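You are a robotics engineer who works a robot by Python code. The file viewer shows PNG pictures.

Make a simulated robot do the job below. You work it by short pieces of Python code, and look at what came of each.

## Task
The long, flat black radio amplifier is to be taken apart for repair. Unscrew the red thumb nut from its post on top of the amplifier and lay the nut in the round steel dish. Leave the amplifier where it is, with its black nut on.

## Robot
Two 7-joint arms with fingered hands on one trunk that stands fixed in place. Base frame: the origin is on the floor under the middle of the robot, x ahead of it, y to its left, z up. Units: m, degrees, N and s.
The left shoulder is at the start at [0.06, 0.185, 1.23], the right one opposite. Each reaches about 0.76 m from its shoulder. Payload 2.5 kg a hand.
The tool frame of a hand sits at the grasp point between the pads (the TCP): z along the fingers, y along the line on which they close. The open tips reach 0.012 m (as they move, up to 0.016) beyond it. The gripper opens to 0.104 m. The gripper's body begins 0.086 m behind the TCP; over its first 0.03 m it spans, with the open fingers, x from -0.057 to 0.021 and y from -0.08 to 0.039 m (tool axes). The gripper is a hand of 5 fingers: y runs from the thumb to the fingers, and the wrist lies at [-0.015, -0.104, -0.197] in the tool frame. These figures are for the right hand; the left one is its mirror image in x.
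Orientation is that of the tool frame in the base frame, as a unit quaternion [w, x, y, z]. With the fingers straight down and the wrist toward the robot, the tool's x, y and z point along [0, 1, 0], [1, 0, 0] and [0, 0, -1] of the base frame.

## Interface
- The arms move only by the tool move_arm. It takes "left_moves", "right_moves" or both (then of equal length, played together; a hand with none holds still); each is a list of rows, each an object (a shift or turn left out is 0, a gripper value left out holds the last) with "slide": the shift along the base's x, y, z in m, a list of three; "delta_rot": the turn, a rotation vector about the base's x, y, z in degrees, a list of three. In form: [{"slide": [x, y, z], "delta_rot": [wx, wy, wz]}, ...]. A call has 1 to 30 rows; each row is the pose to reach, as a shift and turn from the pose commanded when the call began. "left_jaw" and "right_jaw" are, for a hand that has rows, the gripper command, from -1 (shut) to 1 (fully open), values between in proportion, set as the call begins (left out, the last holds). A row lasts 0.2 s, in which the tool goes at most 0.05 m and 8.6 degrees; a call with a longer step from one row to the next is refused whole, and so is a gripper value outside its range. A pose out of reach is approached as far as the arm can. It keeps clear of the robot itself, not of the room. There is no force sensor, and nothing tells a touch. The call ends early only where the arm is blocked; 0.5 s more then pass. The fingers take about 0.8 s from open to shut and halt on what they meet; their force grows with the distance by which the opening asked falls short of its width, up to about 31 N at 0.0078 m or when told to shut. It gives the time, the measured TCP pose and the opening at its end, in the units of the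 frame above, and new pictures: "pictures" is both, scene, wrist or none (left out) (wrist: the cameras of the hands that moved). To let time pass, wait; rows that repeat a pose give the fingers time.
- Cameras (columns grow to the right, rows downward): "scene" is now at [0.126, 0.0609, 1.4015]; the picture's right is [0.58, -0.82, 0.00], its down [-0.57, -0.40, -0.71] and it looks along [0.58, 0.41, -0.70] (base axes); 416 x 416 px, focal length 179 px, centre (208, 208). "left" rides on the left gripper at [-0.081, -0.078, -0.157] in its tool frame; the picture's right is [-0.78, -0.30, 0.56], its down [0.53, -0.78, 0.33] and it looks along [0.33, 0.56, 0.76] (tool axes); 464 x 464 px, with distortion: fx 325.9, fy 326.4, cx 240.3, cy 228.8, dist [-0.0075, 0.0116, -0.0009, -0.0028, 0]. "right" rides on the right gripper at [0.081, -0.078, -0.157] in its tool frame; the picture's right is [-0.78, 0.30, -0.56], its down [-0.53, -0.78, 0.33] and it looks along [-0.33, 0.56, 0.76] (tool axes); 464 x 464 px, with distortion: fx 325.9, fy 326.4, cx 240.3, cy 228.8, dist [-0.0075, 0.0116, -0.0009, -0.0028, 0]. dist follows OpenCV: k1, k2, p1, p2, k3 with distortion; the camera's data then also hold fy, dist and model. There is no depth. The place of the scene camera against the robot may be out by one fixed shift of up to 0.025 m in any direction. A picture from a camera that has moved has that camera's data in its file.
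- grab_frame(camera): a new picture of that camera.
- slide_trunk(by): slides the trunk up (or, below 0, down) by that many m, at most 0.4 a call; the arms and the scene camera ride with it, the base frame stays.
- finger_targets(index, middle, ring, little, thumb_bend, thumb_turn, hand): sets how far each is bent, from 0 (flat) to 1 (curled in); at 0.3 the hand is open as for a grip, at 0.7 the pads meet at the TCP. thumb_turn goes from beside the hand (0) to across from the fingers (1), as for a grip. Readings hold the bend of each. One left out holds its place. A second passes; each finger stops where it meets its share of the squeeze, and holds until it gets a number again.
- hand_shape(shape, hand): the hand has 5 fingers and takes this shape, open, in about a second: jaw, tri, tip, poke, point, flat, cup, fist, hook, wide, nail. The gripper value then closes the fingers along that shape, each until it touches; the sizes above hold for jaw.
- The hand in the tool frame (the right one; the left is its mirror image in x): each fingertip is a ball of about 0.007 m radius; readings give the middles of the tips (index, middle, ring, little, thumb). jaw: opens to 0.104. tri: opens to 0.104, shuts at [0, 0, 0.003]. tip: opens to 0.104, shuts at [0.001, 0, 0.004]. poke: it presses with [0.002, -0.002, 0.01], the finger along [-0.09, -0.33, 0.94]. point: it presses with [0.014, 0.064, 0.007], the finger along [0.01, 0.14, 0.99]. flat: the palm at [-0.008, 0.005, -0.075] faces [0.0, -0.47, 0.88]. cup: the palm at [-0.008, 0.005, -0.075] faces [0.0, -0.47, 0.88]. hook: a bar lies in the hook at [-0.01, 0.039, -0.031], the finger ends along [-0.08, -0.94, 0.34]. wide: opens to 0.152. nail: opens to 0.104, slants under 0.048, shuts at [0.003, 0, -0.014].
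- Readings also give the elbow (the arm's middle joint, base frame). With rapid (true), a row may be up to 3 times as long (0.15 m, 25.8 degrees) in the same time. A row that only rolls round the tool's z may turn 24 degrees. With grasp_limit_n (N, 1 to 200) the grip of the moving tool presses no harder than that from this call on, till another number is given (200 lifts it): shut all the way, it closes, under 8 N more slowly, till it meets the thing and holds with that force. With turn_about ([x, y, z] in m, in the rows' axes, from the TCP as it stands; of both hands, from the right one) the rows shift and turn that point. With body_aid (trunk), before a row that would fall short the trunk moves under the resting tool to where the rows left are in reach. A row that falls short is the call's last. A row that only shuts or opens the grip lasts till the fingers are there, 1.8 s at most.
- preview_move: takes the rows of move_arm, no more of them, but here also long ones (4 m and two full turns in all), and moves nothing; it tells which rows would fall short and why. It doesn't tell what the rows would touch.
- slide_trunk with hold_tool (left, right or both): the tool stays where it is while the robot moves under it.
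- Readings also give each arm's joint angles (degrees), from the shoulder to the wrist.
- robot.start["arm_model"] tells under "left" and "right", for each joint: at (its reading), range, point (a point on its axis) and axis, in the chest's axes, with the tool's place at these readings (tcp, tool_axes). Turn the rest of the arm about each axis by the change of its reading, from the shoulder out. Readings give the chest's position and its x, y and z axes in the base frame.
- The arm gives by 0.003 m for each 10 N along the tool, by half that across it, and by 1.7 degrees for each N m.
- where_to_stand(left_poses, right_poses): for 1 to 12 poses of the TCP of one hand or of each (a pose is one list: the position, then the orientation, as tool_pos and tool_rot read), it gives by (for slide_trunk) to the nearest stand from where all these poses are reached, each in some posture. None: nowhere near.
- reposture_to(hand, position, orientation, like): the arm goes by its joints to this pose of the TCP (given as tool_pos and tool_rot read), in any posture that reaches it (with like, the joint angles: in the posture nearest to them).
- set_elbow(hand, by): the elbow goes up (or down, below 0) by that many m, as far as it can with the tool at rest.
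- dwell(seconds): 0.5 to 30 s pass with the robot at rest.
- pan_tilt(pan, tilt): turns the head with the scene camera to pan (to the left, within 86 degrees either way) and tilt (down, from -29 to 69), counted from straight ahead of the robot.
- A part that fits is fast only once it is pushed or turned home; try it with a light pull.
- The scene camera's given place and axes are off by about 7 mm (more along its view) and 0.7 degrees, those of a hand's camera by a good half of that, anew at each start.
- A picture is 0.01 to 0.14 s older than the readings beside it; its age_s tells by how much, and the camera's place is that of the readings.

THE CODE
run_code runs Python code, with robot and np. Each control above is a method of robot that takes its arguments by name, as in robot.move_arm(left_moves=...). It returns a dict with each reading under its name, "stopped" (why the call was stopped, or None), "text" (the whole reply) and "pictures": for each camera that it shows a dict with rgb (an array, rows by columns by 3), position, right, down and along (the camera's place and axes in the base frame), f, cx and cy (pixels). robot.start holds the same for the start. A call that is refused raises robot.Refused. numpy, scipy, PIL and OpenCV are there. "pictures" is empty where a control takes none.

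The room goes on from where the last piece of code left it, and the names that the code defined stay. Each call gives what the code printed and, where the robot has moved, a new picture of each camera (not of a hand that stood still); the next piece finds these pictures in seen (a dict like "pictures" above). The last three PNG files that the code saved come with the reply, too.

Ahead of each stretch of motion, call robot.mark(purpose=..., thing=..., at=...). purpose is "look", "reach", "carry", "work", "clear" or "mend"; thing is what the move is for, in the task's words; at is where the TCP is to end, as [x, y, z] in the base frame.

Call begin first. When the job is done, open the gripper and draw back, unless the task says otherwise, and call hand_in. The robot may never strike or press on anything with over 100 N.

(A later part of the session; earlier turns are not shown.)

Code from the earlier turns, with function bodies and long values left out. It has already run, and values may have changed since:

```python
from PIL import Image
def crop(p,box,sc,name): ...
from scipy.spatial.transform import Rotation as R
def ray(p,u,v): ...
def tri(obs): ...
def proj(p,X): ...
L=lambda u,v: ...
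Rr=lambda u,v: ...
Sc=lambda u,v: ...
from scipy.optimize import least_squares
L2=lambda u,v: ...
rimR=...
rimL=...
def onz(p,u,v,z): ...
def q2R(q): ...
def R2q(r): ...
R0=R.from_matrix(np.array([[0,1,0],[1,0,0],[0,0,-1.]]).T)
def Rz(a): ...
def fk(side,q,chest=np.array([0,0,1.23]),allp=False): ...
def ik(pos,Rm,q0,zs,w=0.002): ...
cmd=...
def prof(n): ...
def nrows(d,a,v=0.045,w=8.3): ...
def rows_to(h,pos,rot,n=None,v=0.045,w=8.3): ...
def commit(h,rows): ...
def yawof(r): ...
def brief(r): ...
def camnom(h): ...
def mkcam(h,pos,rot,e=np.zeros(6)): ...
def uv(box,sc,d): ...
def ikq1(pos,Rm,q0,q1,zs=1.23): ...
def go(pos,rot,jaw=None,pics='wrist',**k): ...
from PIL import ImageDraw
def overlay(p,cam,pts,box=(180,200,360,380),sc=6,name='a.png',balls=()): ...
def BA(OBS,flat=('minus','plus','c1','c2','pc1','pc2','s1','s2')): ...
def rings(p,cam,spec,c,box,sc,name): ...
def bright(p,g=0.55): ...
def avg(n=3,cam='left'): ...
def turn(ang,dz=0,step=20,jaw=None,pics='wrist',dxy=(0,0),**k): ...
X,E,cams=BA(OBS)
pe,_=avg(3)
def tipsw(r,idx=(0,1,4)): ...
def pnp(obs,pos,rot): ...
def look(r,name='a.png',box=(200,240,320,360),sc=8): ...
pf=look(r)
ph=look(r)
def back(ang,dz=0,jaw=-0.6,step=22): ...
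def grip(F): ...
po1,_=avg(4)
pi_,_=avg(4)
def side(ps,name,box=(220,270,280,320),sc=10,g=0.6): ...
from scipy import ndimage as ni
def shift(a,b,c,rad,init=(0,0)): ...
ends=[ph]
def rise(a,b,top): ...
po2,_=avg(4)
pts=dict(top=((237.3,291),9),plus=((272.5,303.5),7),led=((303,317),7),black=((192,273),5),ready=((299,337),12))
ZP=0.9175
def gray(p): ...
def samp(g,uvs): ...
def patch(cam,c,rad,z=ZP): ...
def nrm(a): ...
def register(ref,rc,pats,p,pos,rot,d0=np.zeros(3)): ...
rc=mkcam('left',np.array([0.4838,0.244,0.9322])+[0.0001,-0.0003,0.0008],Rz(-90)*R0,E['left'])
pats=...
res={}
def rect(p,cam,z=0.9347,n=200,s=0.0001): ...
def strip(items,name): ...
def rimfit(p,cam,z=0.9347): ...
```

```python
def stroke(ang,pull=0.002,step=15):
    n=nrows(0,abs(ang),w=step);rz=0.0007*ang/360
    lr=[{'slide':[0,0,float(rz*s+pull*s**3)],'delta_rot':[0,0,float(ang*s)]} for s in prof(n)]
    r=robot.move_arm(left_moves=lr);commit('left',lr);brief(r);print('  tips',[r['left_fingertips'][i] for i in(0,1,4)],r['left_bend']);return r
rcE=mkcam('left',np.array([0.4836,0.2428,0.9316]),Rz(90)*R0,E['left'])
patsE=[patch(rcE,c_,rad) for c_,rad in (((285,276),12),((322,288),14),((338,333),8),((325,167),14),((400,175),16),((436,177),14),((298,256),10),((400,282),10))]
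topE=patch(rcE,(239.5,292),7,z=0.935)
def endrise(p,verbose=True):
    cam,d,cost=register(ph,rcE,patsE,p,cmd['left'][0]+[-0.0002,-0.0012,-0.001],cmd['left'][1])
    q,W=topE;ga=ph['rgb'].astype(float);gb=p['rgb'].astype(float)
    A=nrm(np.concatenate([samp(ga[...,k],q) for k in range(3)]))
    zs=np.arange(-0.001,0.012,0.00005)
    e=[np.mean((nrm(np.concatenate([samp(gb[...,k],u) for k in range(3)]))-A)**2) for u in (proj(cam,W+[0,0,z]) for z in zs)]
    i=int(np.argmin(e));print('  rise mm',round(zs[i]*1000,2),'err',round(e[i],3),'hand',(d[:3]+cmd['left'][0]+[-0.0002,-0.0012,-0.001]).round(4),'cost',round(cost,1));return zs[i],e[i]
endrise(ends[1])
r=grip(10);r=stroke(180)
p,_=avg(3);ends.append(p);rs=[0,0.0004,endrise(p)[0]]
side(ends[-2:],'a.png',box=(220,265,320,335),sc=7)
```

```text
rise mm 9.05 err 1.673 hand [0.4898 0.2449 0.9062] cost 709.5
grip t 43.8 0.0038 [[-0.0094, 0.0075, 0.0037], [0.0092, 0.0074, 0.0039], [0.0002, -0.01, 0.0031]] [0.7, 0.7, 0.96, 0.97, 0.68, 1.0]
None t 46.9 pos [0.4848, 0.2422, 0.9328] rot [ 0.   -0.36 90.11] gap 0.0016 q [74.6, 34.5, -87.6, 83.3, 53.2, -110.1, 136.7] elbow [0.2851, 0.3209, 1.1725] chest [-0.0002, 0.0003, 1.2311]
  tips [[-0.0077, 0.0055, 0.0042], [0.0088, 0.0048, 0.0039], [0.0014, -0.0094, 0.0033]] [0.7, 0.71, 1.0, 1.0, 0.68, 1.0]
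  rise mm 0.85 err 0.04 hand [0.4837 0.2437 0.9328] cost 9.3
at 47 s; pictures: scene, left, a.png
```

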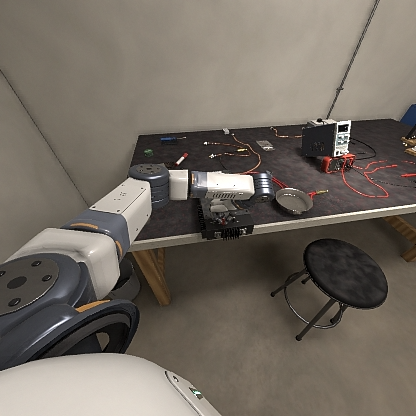

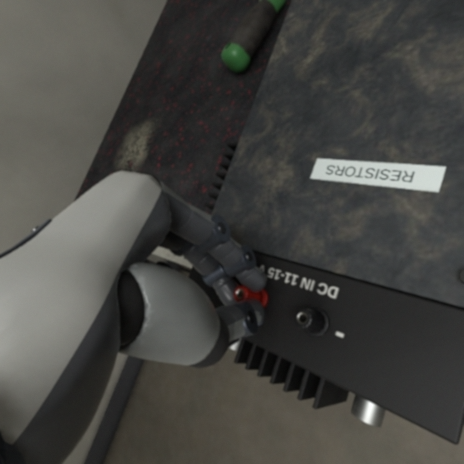

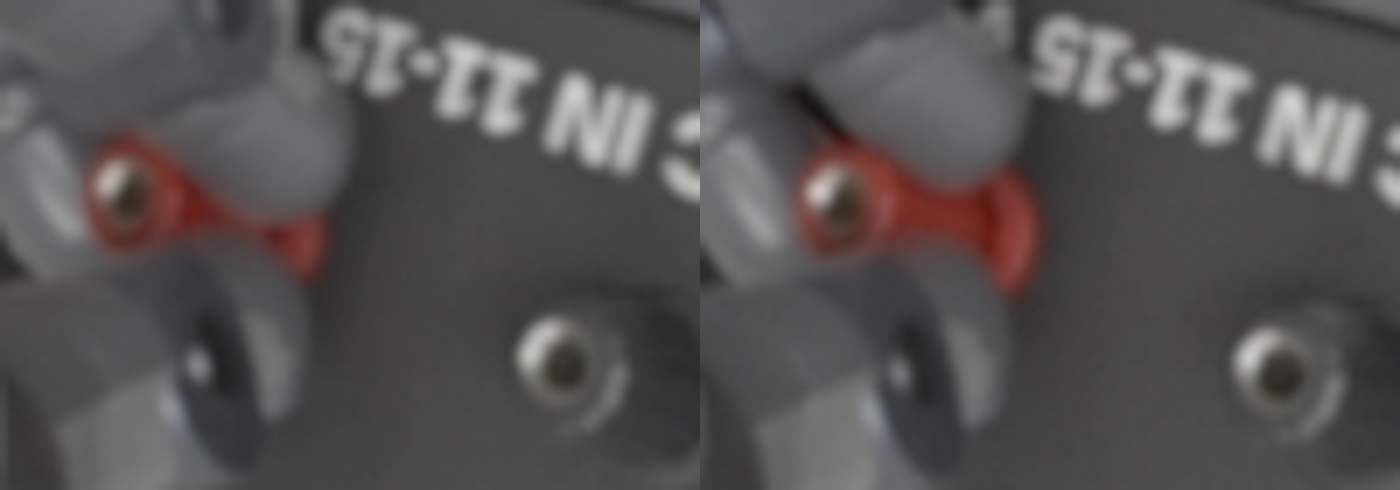

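```python
def stroke(ang,pull=0.002,step=15):
    n=nrows(0,abs(ang),w=step);rz=0.0008*ang/360
    lr=[{'slide':[0,0,float(rz*s+pull*s**3)],'delta_rot':[0,0,float(ang*s)]} for s in prof(n)]
    r=robot.move_arm(left_moves=lr);commit('left',lr);brief(r);print('  tips',[r['left_fingertips'][i] for i in(0,1,4)],r['left_bend']);return r
def cycle(n):
    for i in range(n):
        r=back(-210,dz=-0.002,step=23)
        if r['stopped']: return
        r=grip(10)
        if max(r['left_bend'][0],r['left_bend'][1],r['left_bend'][4])>0.73: print('odd grip');return
        r=stroke(210)
        p,_=avg(3);ends.append(p);z,e=endrise(p);rs.append(z)
        if r['stopped'] or e>0.2 or not 0.0001<rs[-1]-rs[-2]<0.00085: print('STOP');return
cycle(2);print(np.round(rs,5),cmd['left'][0])
side(ends[-2:],'a.png',box=(220,265,320,335),sc=7)
```

```text
None t 50.7 pos [0.4835, 0.2457, 0.9319] rot [ 1.0000e-01 -2.9000e-01 -1.2002e+02] gap 0.0216 q [76.3, 32.6, -83.4, 34.1, 116.6, -98.2, -119.4] elbow [0.2882, 0.3157, 1.1766] chest [-0.0003, -0.0004, 1.2302]
grip t 52.0 0.0029 [[-0.0091, 0.0074, 0.0046], [0.0086, 0.0093, 0.0046], [-0.0007, -0.0107, 0.0028]] [0.7, 0.69, 0.96, 0.97, 0.69, 1.0]
None t 55.7 pos [0.4837, 0.2419, 0.9319] rot [-0.18  0.18 89.77] gap 0.0026 q [73.7, 34.4, -86.2, 83.4, 52.4, -110.6, 136.0] elbow [0.2857, 0.3178, 1.1637] chest [0.0, -0.0007, 1.2306]
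  tips [[-0.0084, 0.0066, 0.0028], [0.0078, 0.007, 0.0039], [0.0009, -0.0084, 0.0023]] [0.7, 0.7, 1.0, 1.0, 0.69, 1.0]
  rise mm 1.15 err 0.027 hand [0.4838 0.2426 0.9321] cost 6.7
None t 59.7 pos [0.4845, 0.2451, 0.9327] rot [   0.     -0.2  -119.91] gap 0.0203 q [76.0, 31.9, -81.9, 32.7, 115.3, -99.1, -119.7] elbow [0.2932, 0.3102, 1.177] chest [-0.0004, -0.0005, 1.2311]
grip t 62.0 0.0031 [[-0.0097, 0.0079, 0.004], [0.008, 0.0094, 0.0045], [0.0002, -0.0095, 0.0024]] [0.69, 0.69, 1.0, 1.0, 0.69, 1.0]
None t 65.5 pos [0.4835, 0.2416, 0.9363] rot [-0.72 -0.36 89.77] gap 0.0012 q [74.2, 34.6, -86.8, 83.9, 52.7, -110.3, 136.6] elbow [0.2797, 0.3214, 1.1697] chest [0.0003, -0.001, 1.2319]
  tips [[-0.0089, 0.0066, 0.0039], [0.0103, 0.0062, 0.0031], [-0.0002, -0.0086, 0.0027]] [0.7, 0.7, 1.0, 1.0, 0.69, 1.0]
  rise mm 2.9 err 0.297 hand [0.4839 0.242  0.935 ] cost 10.0
STOP
[0.      0.0004  0.00085 0.00115 0.0029 ] [0.4838     0.244      0.93548333]
at 65 s; pictures: scene, a.png
```

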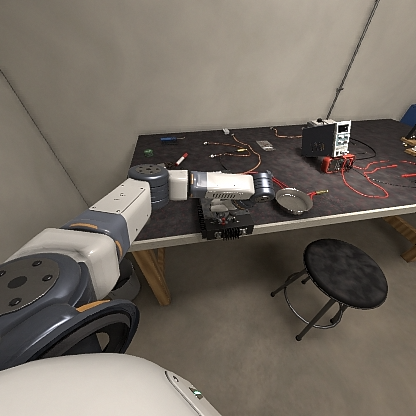

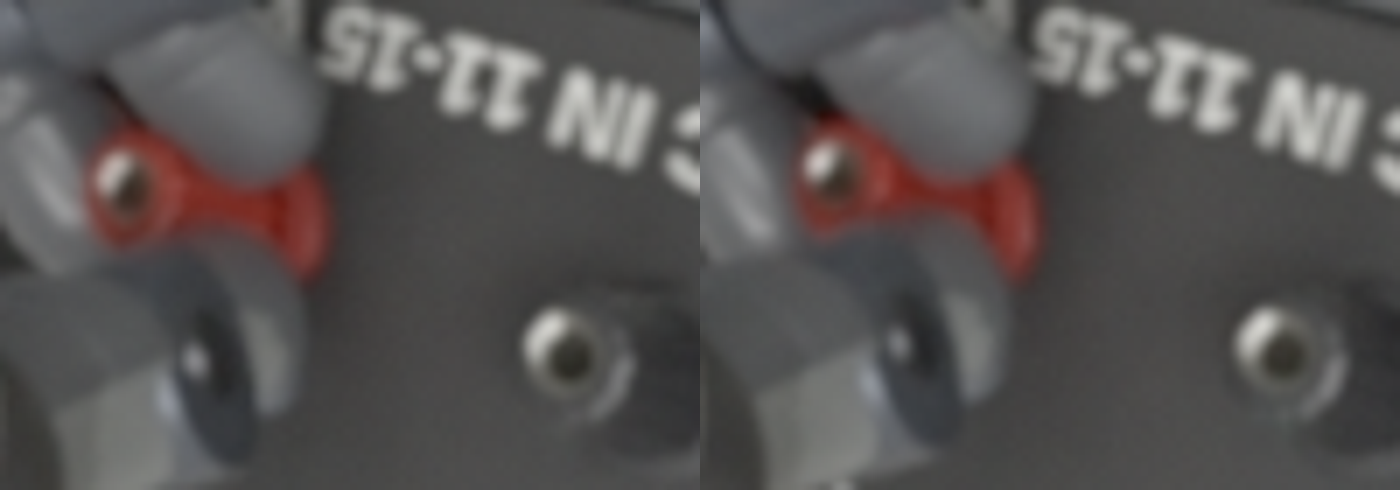

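```python
robot.mark(purpose='carry',thing='red thumb nut',at=[0.4838,0.244,0.96])
r=go(cmd['left'][0]+[0,0,0.024],cmd['left'][1],v=0.005,pics='none');print([r['left_fingertips'][i] for i in(0,1,4)],r['left_bend'])
pl=look(r)
```

```text
None t 67.4 pos [0.4836, 0.2429, 0.9581] rot [-0.18 -0.18 89.89] gap 0.0 q [85.1, 35.2, -98.0, 85.5, 63.1, -107.5, 139.5] elbow [0.292, 0.3232, 1.2059] chest [0.0005, -0.0003, 1.2307]
[[-0.0091, 0.0081, 0.0046], [0.0088, 0.0068, 0.0045], [-0.0002, -0.0086, 0.0027]] [0.68, 0.7, 1.0, 1.0, 0.7, 1.0]
at 67 s; pictures: scene, left, a.png
```

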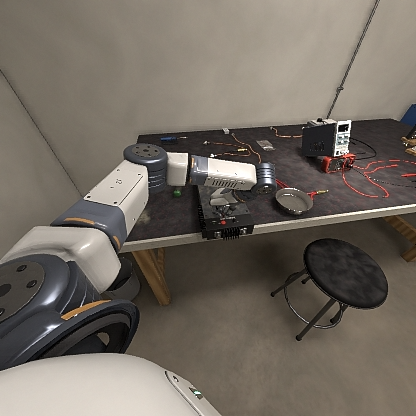

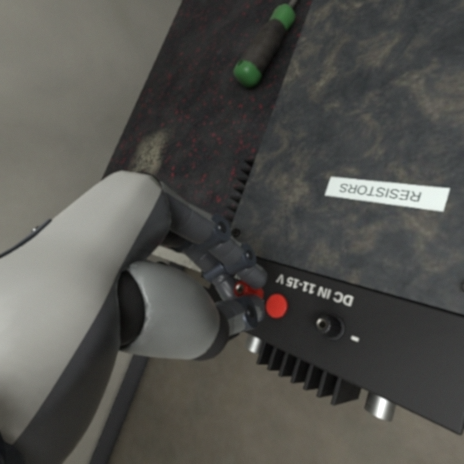

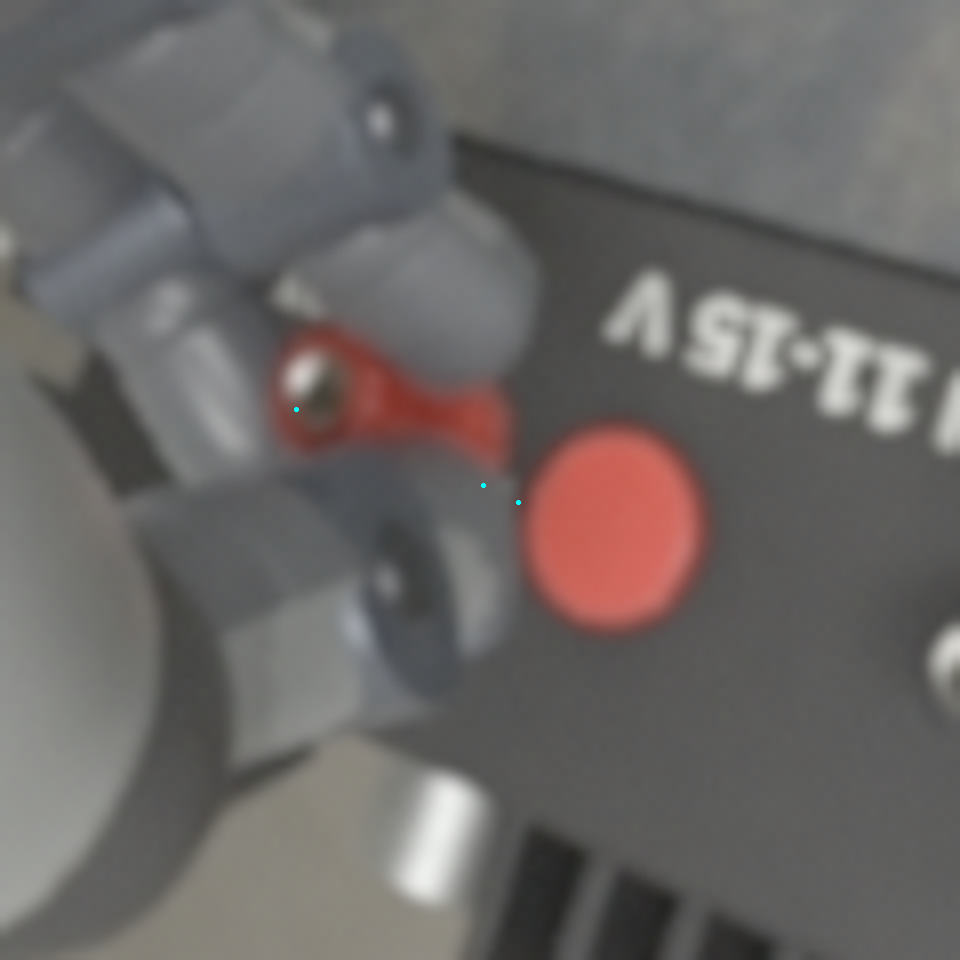

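```python
cL0,cR0,cL1=cams[0],cams[1],cams[2]
B=lambda u,v:(cL1,150+u/7,50+v/7)
rim=[(cR0,o[1],o[2]) for o in rimR]+[(cL0,o[1],o[2]) for o in rimL]+[B(*q) for q in [(500,115),(575,140),(615,230),(610,310),(575,400),(540,465),(490,535),(420,610),(330,675),(230,705),(150,685),(110,620),(100,530),(125,430),(180,345),(250,255),(330,180),(410,130)]]
s=least_squares(lambda x:[np.linalg.norm(onz(*o,x[2])[:2]-x[:2])-x[3] for o in rim],[0.79,0.07,0.89,0.075]);print('rim',s.x.round(4),s.fun.std());DR=s.x
flo=[B(*q) for q in [(600,262),(530,247),(450,268),(380,315),(322,368),(265,445),(228,525),(217,590),(235,670)]]+[(cR0,u/4,60+v/4) for u,v in [(690,205),(730,180),(780,175),(850,205),(905,260),(935,320),(940,380),(920,412)]]+[(cL0,320+u/7,v/7) for u,v in [(240,250),(290,165),(380,88),(490,30),(640,18),(720,60),(230,330)]]
s=least_squares(lambda x:[np.linalg.norm(onz(*o,x[0])[:2]-DR[:2])-x[1] for o in flo],[0.86,0.06]);print('floor',s.x.round(4),s.fun.std());DF=s.x
for z in [0.84,0.85,0.86,0.87]:
    a=onz(cR0,380/4,60+527/4,z);b=onz(cR0,1118/4,60+457/4,z);t=(b-a)/np.linalg.norm(b-a)
    print(z,[round(float(np.cross(t,x-a)[2]),4) for x in (onz(cL0,320+868/7,0,z),onz(cL0,320+664/7,698/7,z),onz(*B(645,0),z),onz(*B(835,730),z))])
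print(r['text'])
```

```text
rim [0.7821 0.0786 0.9031 0.0738] 0.001252479133393082
floor [0.8747 0.0626] 0.0014046747566483437
0.84 [-0.0008, -0.0012, 0.0005, 0.0017]
0.85 [0.0003, -0.0001, 0.0013, 0.0024]
0.86 [0.0014, 0.0011, 0.002, 0.0031]
0.87 [0.0026, 0.0022, 0.0027, 0.0038]
clock: 67.4
left_tool_pos: [0.4836, 0.2429, 0.9581]
left_tool_rot: [0.002, 0.001, 1.0, 0.0]
left_finger_gap: 0.0
left_shape: tri
left_bend: [0.68, 0.7, 1.0, 1.0, 0.7, 1.0]
left_fingertips: [[-0.0091, 0.0081, 0.0046], [0.0088, 0.0068, 0.0045], [0.0252, -0.0038, -0.0654], [0.0368, -0.0066, -0.0692], [-0.0002, -0.0086, 0.0027]]
left_joint angles: [85.1, 35.2, -98.0, 85.5, 63.1, -107.5, 139.5]
left_elbow: [0.292, 0.3232, 1.2059]
right_tool_pos: [0.4198, -0.1973, 1.1235]
right_tool_rot: [-0.001, 0.707, 0.707, 0.0]
right_finger_gap: 0.1038
right_shape: jaw
right_bend: [0.3, 0.3, 0.3, 0.3, 0.3, 0.97]
right_fingertips: [[0.0058, 0.0579, 0.0025], [-0.0108, 0.0581, 0.004], [-0.0278, 0.0592, 0.0002], [-0.0434, 0.0563, -0.0189], [0.0, -0.0591, 0.0016]]
right_joint angles: [106.6, 67.4, -86.7, 127.1, -105.7, 82.3, -119.5]
right_elbow: [0.1782, -0.4244, 1.2674]
left joints allow a turn about the tool's z of: [230.0, -60.0]
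trunk travel left (down, up): [-0.625, 0.315]
chest position: [0.0005, -0.0003, 1.2307]
chest axes: [[1.0, 0.0, 0.0], [0.0, 1.0, 0.0], [0.0, 0.0, 1.0]]
head pan, tilt: [35.3, 44.5]
at 67 s; pictures: none, as the robot has not moved
```

```python
ct=mkcam('left',np.zeros(3),R.identity(),E['left'])
im=Image.fromarray(bright(pl)['rgb']).crop((80,200,300,400)).resize((1100,1000),Image.BICUBIC);d=ImageDraw.Draw(im)
for y in np.arange(-0.06,0.011,0.01):
    for z in np.arange(-0.09,0.011,0.01):
        u,v=(proj(ct,np.array([0,y,z]))[0]-[80,200])*5
        d.ellipse([u-3,v-3,u+3,v+3],fill=(255,255,0));d.text((u+4,v),'%d,%d'%(round(y*1000),round(z*1000)),fill=(0,255,255))
im.save('a.png')
```

```text
at 67 s; pictures: a.png
```

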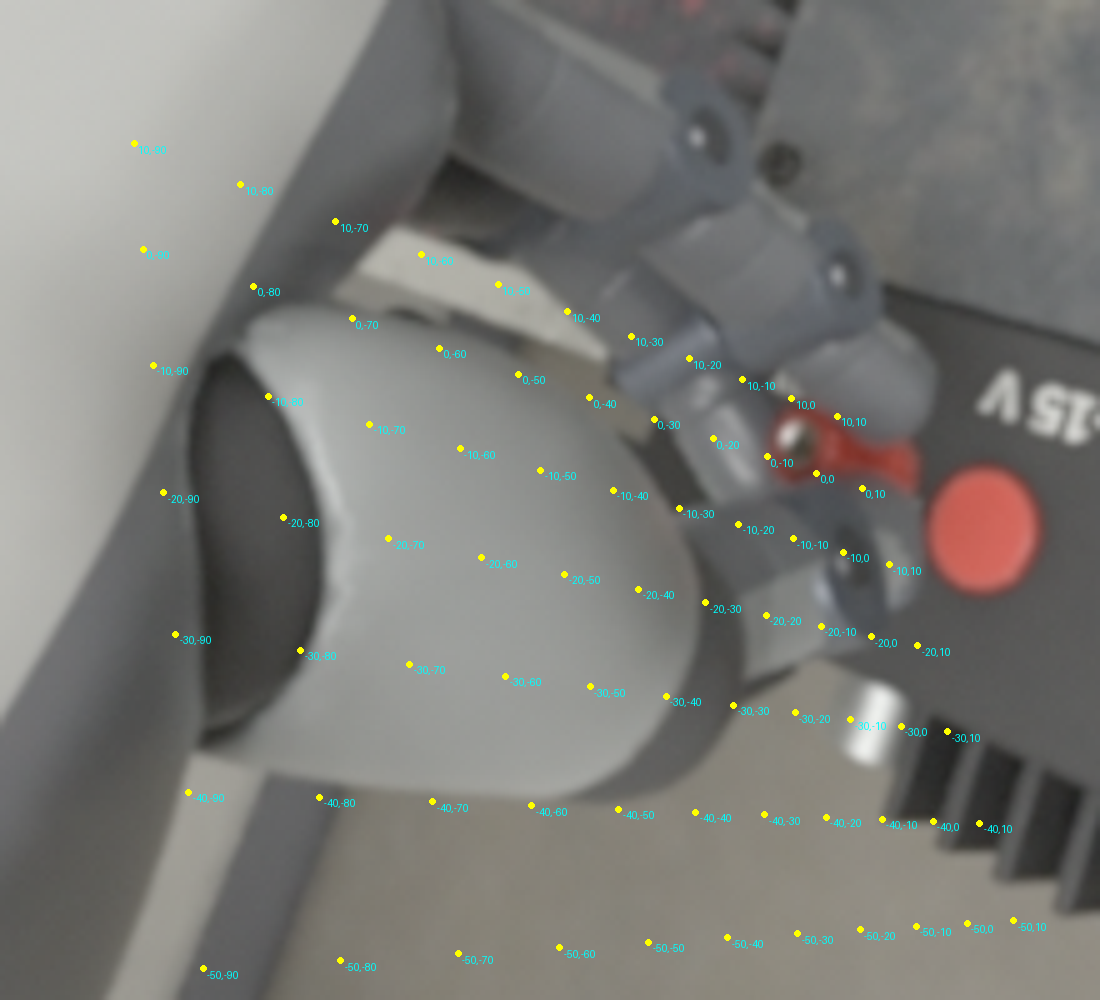

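```python
RT=Rz(-8.5)*R.from_euler('y',-33,degrees=True)*R0
hi=np.array([0.752,0.083,1.118])
lr=rows_to('left',hi,RT)
extra=[{'slide':list(np.array([0.766,0.081,0.894+0.18])-cmd['left'][0]),'delta_rot':lr[-1]['delta_rot']}]
pv=robot.preview_move(left_moves=lr+extra)['text'];print(len(lr),pv)
if pv.startswith('every row'):
    robot.mark(purpose='carry',thing='red thumb nut to the round steel dish',at=[0.765,0.081,0.894])
    r=go(hi,RT,pics='both');print([r['left_fingertips'][i] for i in(0,1,4)],r['left_bend'])
    pH,_=avg(3);cH=mkcam('left',*cmd['left'],E['left'])
    rings(bright(pH),cH,[(DR[3],DR[2]),(DF[1],DF[0])],np.array([DR[0],DR[1],0]),(232,232,464,464),4,'a.png')
```

```text
14 every row is in reach
left fingertips at the last pose, as now bent (base frame): [[0.773, 0.071, 1.075], [0.775, 0.089, 1.075], [0.731, 0.112, 1.127], [0.729, 0.124, 1.13], [0.761, 0.082, 1.067]]
None t 70.7 pos [0.7515, 0.0828, 1.117] rot [ -2.38 -32.65  -8.14] gap 0.0026 q [95.0, 14.6, -105.8, 44.9, 50.1, -23.9, 58.5] elbow [0.3252, 0.2347, 1.2499] chest [-0.0006, -0.0008, 1.2357]
[[-0.009, 0.0069, 0.0038], [0.0088, 0.0074, 0.0024], [0.0003, -0.0066, 0.0024]] [0.7, 0.7, 1.0, 1.0, 0.69, 1.0]
at 71 s; pictures: scene, left, a.png
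```

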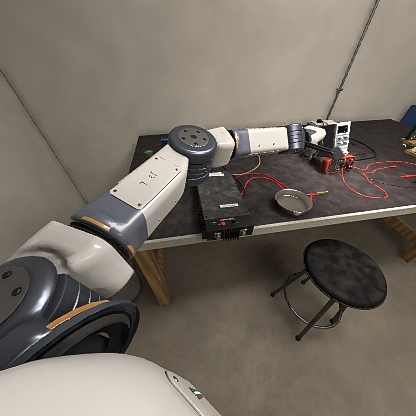

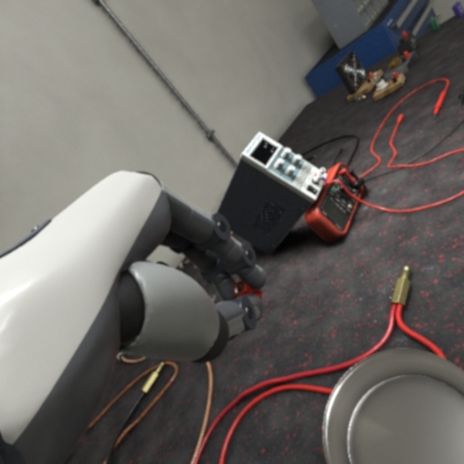

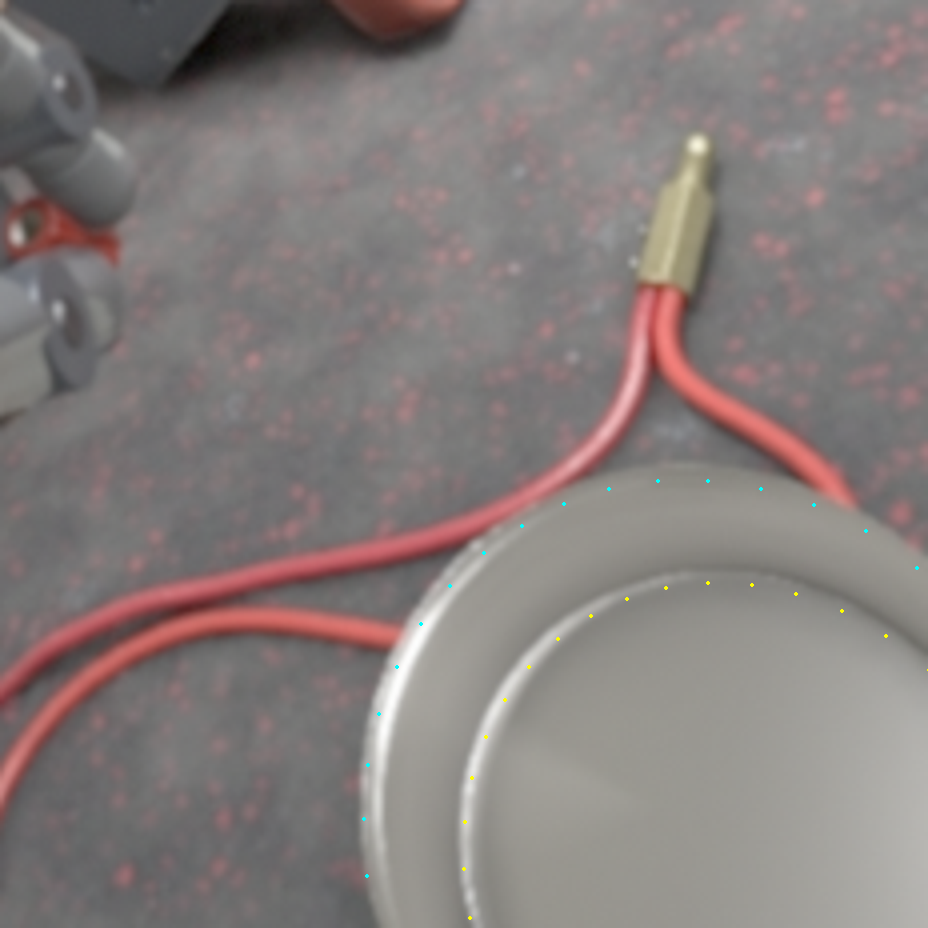

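```python
H=lambda u,v:(cH,232+u/4,232+v/4)
rim+=[H(*q) for q in [(380,915),(364,820),(372,720),(405,635),(470,545),(550,495),(620,470),(690,464),(770,474),(850,507),(920,555)]]*2
flo+=[H(*q) for q in [(477,915),(467,820),(488,720),(540,645),(610,595),(690,572),(780,578),(860,610),(920,650)]]*2
s=least_squares(lambda x:[np.linalg.norm(onz(*o,x[2])[:2]-x[:2])-x[3] for o in rim],[0.79,0.07,0.89,0.075]);print('rim',s.x.round(4),s.fun.std());DR=s.x
s=least_squares(lambda x:[np.linalg.norm(onz(*o,x[0])[:2]-DR[:2])-x[1] for o in flo],[0.86,0.06]);print('floor',s.x.round(4),s.fun.std());DF=s.x
print('plug tip',tri([H(697,145),B(186,78),(cR0,1103/4,60+214/4)]))
if DR[2]<0.908:
    r=robot.slide_trunk(by=-0.18);brief(r);print([r['left_fingertips'][i] for i in(0,1,4)],r['left_bend'])
    cmd['left'][0]=cmd['left'][0]-[0,0,0.18];cmd['right'][0]=cmd['right'][0]-[0,0,0.18]
    pM,_=avg(3);cM=mkcam('left',*cmd['left'],E['left'])
    rings(bright(pM),cM,[(DR[3],DR[2]),(DF[1],DF[0])],np.array([DR[0],DR[1],0]),(134,164,434,464),4,'a.png')
```

```text
rim [0.7875 0.0772 0.8994 0.075 ] 0.0013722070155703955
floor [0.8708 0.0629] 0.0013392533541401925
plug tip (array([ 0.9781, -0.0325,  0.8698]), [0.0018, 0.0018, 0.0036])
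None t 73.3 pos [0.7514, 0.0839, 0.9369] rot [ -2.47 -32.73  -7.98] gap 0.003 q [94.6, 14.7, -105.3, 44.8, 49.5, -24.0, 58.7] elbow [0.3234, 0.237, 1.0715] chest [0.0009, -0.0007, 1.0571]
[[-0.0094, 0.0059, 0.003], [0.0088, 0.0074, 0.0024], [-0.0002, -0.0078, 0.0018]] [0.7, 0.7, 1.0, 1.0, 0.69, 1.0]
at 73 s; pictures: scene, right, left, a.png
```

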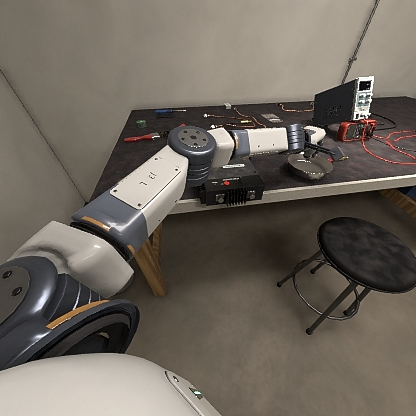

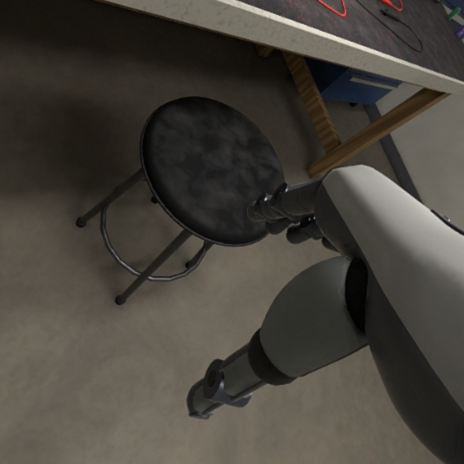

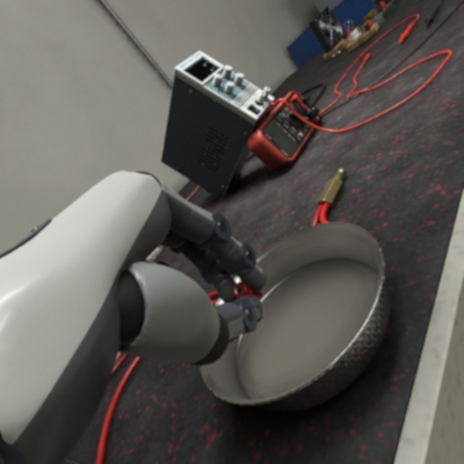

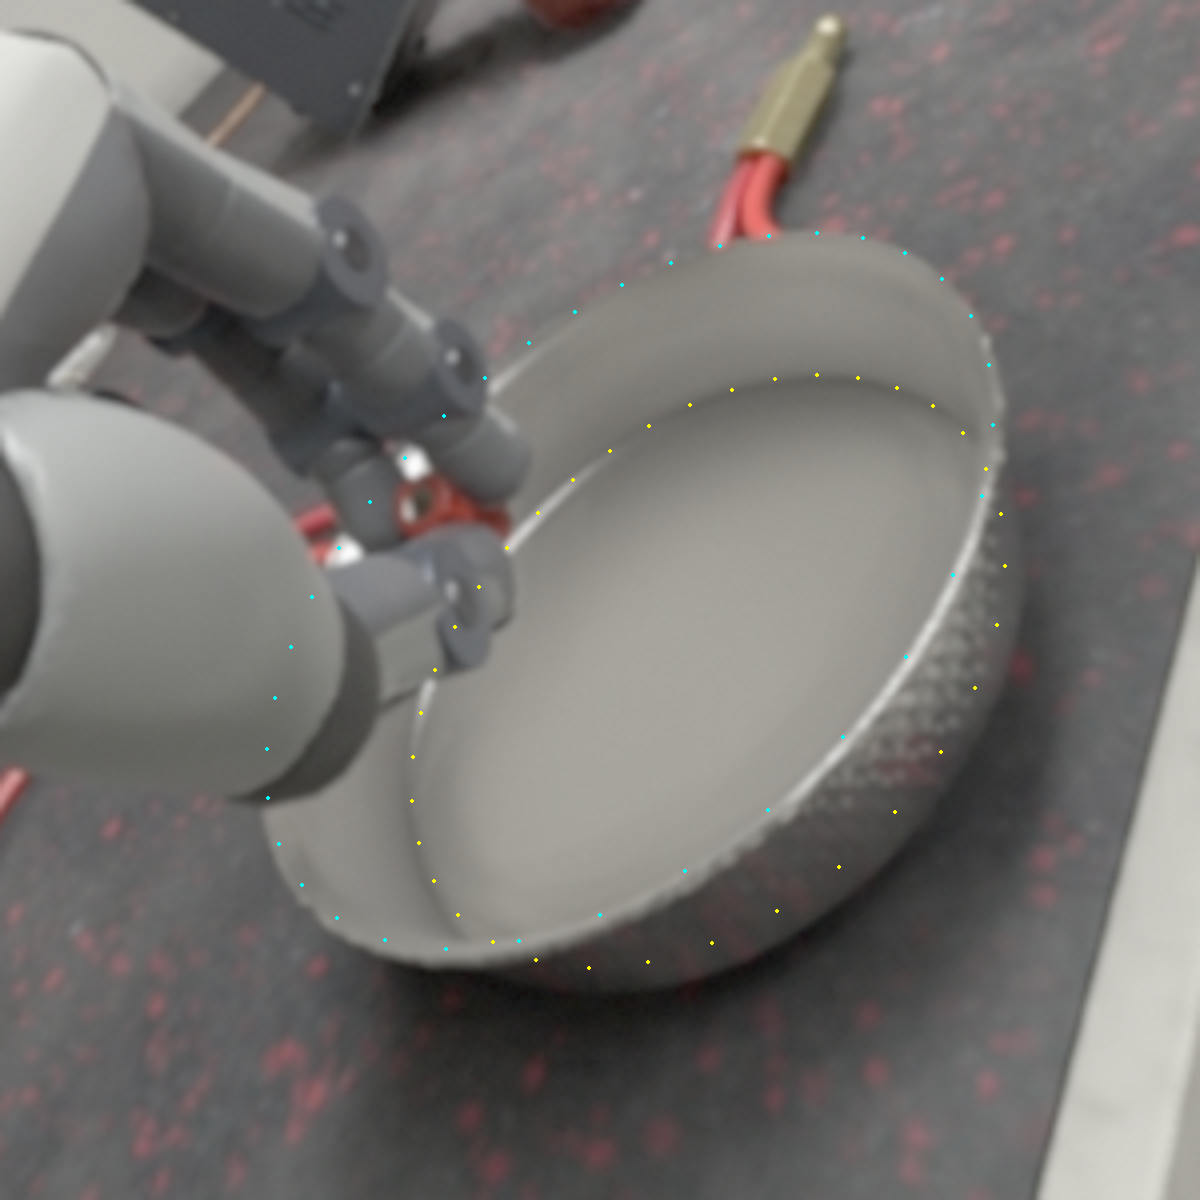

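```python
lo=np.array([0.768,0.080,0.888])
d=lo-cmd['left'][0]
lr=[{'slide':[float(d[0]*a),float(d[1]*a),float(d[2]*b)],'delta_rot':[0,0,0]} for a,b in ((0.35,0.15),(0.7,0.42),(0.92,0.69),(1,0.89),(1,1))]
pv=robot.preview_move(left_moves=lr)['text'];print(pv)
if pv.startswith('every row'):
    r=robot.move_arm(left_moves=lr);commit('left',lr);brief(r);print([r['left_fingertips'][i] for i in(0,1,4)],r['left_bend'])
    pN,_=avg(3);cN=mkcam('left',*cmd['left'],E['left'])
    rings(bright(pN),cN,[(DR[3],DR[2]),(DF[1],DF[0])],np.array([DR[0],DR[1],0]),(114,134,394,414),4,'a.png')
```

```text
every row is in reach
left fingertips at the last pose, as now bent (base frame): [[0.774, 0.071, 0.889], [0.777, 0.088, 0.89], [0.733, 0.111, 0.942], [0.731, 0.124, 0.944], [0.763, 0.081, 0.882]]
None t 74.8 pos [0.7679, 0.0785, 0.8891] rot [ -2.39 -33.16  -8.31] gap 0.0034 q [86.9, 6.2, -105.0, 27.8, 53.1, -15.7, 52.2] elbow [0.3313, 0.1954, 1.0384] chest [0.0008, -0.0007, 1.0572]
[[-0.0091, 0.0068, 0.004], [0.0088, 0.0074, 0.0024], [-0.0002, -0.0078, 0.0018]] [0.7, 0.7, 1.0, 1.0, 0.69, 1.0]
at 75 s; pictures: scene, left, a.png
```

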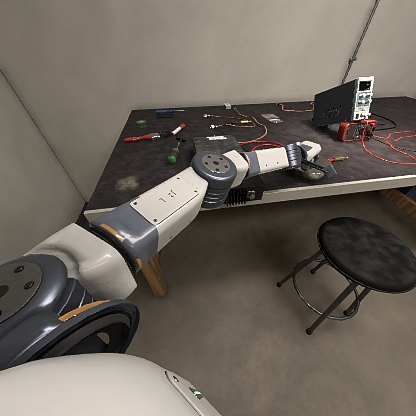

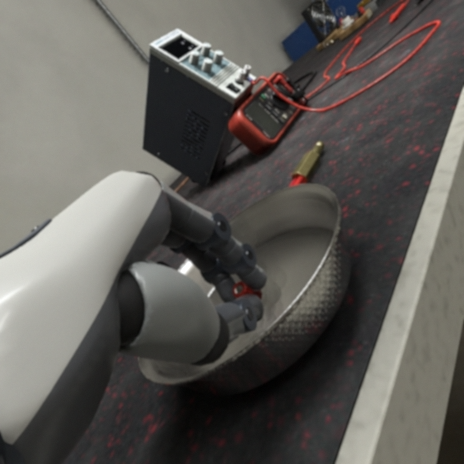

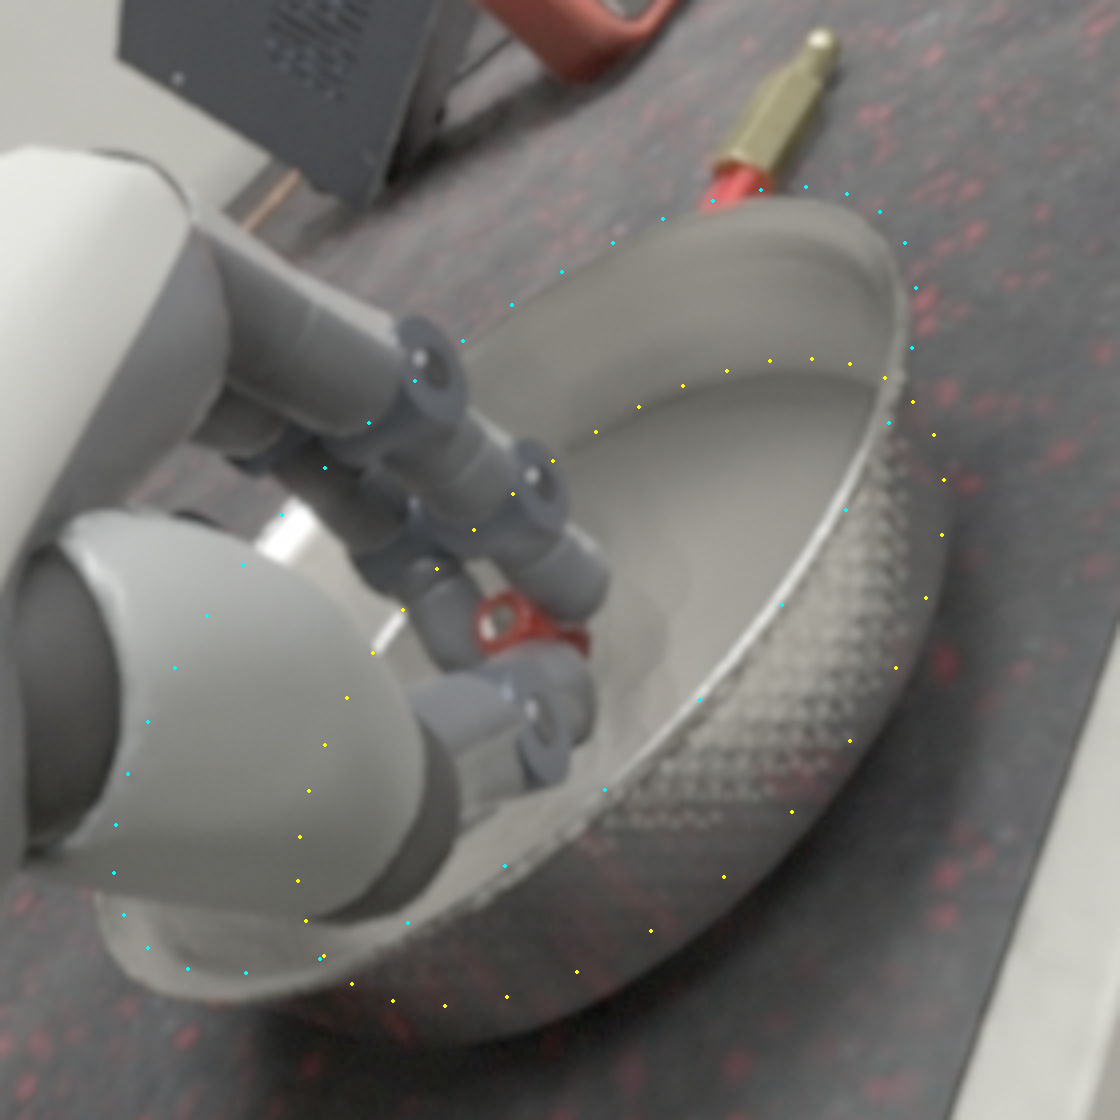

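```python
M_=lambda u,v:(cM,134+u/4,164+v/4)
N_=lambda u,v:(cN,114+u/4,134+v/4)
rim2=rim[-11:]+[M_(*q) for q in [(262,815),(300,900),(370,952),(450,968),(560,943),(690,885),(790,805),(880,700),(955,575),(1000,450),(990,350),(940,275),(860,234),(780,235),(670,268),(560,325)]]+[N_(*q) for q in [(97,900),(120,965),(200,1000),(300,985),(420,930),(530,855),(640,760),(760,635),(850,500),(902,370),(903,280),(865,218),(790,197),(690,215),(580,268),(480,340)]]
s=least_squares(lambda x:[np.linalg.norm(onz(*o,x[2])[:2]-x[:2])-x[3] for o in rim2],[0.79,0.07,0.89,0.075]);print('rim',s.x.round(4),s.fun.std());DR=s.x
flo2=flo[-9:]+[M_(*q) for q in [(470,935),(425,865),(411,780),(430,690),(520,538),(600,462),(700,405),(810,378),(900,390),(965,428)]]+[N_(*q) for q in [(385,640),(580,450),(680,400),(790,372),(870,388)]]
s=least_squares(lambda x:[np.linalg.norm(onz(*o,x[0])[:2]-DR[:2])-x[1] for o in flo2],[0.86,0.06]);print('floor',s.x.round(4),s.fun.std());DF=s.x
out=np.array([[0,y,z] for y,z in ((-17,7),(-22,-3),(-29,-28),(-38,-45),(-39,-55),(-38,-70))])/1000
W=cmd['left'][0]+cmd['left'][1].apply(out)
print(np.c_[np.linalg.norm(W[:,:2]-DR[:2],axis=1),W[:,2]].round(4))
print('table speckle',tri([M_(1020,665),N_(945,662)]),tri([H(635,262),M_(745,132)]),tri([H(697,145),M_(828,25),N_(820,38)]))
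```

```text
rim [0.7885 0.0789 0.8979 0.0761] 0.0012033449723055304
floor [0.8685 0.0636] 0.0009591583710073881
[[0.0309 0.8729]
 [0.0406 0.8785]
 [0.06   0.8957]
 [0.0768 0.905 ]
 [0.0831 0.9129]
 [0.0904 0.926 ]]
table speckle (array([0.7463, 0.031 , 0.862 ]), [0.0012, 0.0012]) (array([0.9476, 0.0071, 0.8718]), [0.0017, 0.0017]) (array([ 0.9831, -0.0341,  0.8676]), [0.0001, 0.0015, 0.0014])
at 75 s; pictures: none, as the robot has not moved
```

```python
r=go(cmd['left'][0]+[0,0,-0.003],cmd['left'][1],pics='none')
robot.mark(purpose='clear',thing='red thumb nut',at=[0.70,0.09,0.98])
r=robot.finger_targets(index=0.55,middle=0.55,thumb_bend=0.67,hand='left');brief(r);print([r['left_fingertips'][i] for i in(0,1,4)],r['left_bend'])
pO,_=avg(2);side([pO],'a.png',box=(170,200,350,380),sc=5)
```

```text
None t 75.4 pos [0.7675, 0.0785, 0.8892] rot [ -2.39 -33.31  -8.31] gap 0.0027 q [86.7, 6.4, -104.8, 28.2, 51.5, -15.7, 53.6] elbow [0.3312, 0.1963, 1.0362] chest [-0.0009, -0.0, 1.0587]
None t 76.7 pos [0.7664, 0.0782, 0.8886] rot [ -2.47 -33.23  -8.31] gap 0.0141 q [86.8, 6.5, -104.8, 28.4, 51.6, -15.8, 53.5] elbow [0.3312, 0.1963, 1.0362] chest [-0.001, 0.0001, 1.0587]
[[-0.0092, 0.0185, 0.0037], [0.0081, 0.0188, 0.0028], [0.0007, -0.008, 0.0038]] [0.6, 0.61, 1.0, 1.0, 0.69, 1.0]
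at 77 s; pictures: scene, left, a.png
```

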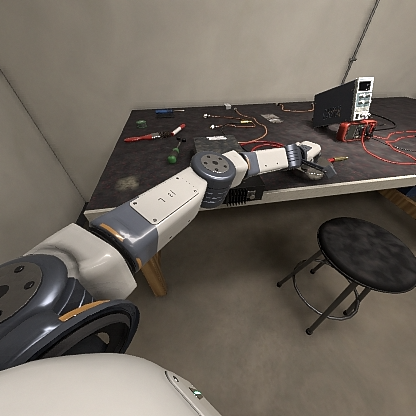

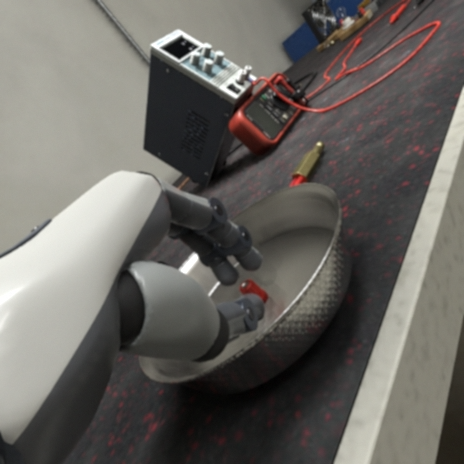

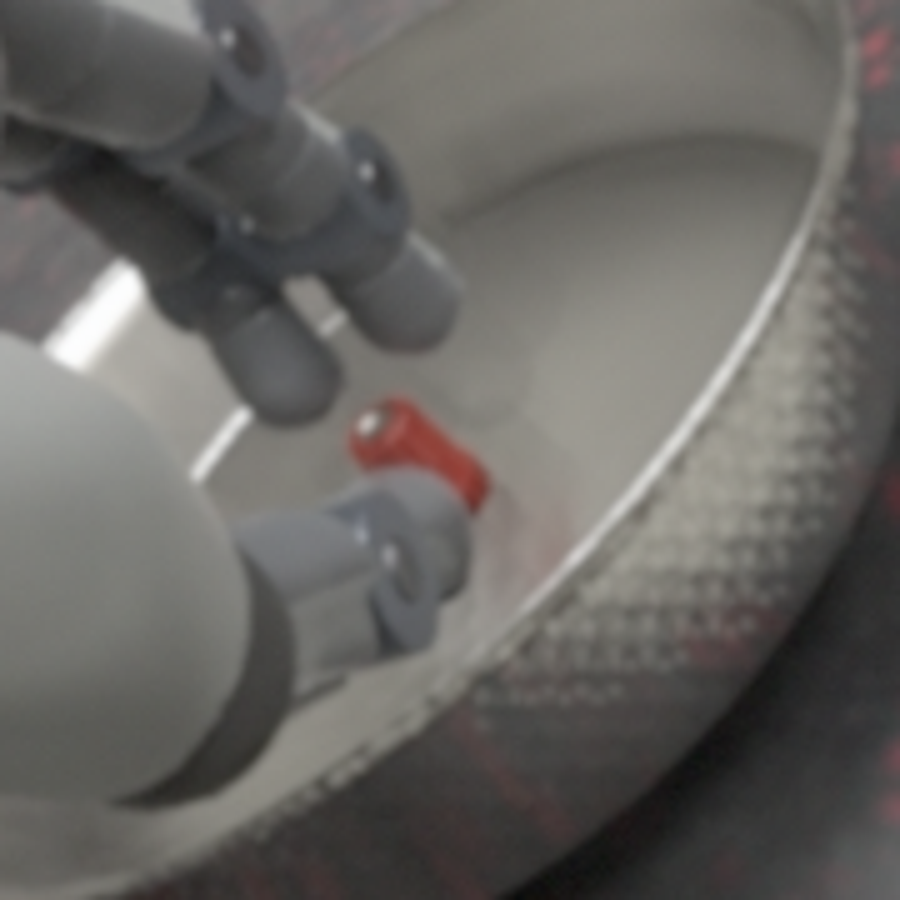

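```python
lr=[{'slide':s_,'delta_rot':[0,0,0]} for s_ in ([-0.002,0,0.006],[-0.005,0.001,0.017],[-0.010,0.001,0.034],[-0.018,0.003,0.055])]
r=robot.move_arm(left_moves=lr,pictures='wrist');commit('left',lr);brief(r)
pQ=r['pictures']['left']
r=go([0.66,0.10,1.02],cmd['left'][1],jaw=1,pics='both',v=0.035)
pR,_=avg(2);sc_=robot.grab_frame(camera='scene')['pictures']['scene']
side([pQ],'a.png',box=(170,200,400,430),sc=4);side([pR],'b.png',box=(200,180,464,464),sc=4);crop(sc_,(170,120,350,220),6,'c.png')
```

```text
None t 78.0 pos [0.7494, 0.0838, 0.9401] rot [ -2.22 -32.98  -8.06] gap 0.0232 q [94.4, 15.8, -104.4, 47.3, 45.6, -25.2, 61.4] elbow [0.3251, 0.2406, 1.0776] chest [0.0008, 0.0004, 1.0592]
None t 79.5 pos [0.661, 0.1021, 1.0206] rot [ -2.22 -33.16  -8.15] gap 0.0984 q [107.4, 35.3, -101.7, 84.7, 43.5, -43.6, 67.8] elbow [0.2832, 0.3274, 1.1242] chest [-0.0002, 0.0008, 1.0577]
at 79 s; pictures: scene, left, a.png, b.png, c.png
```

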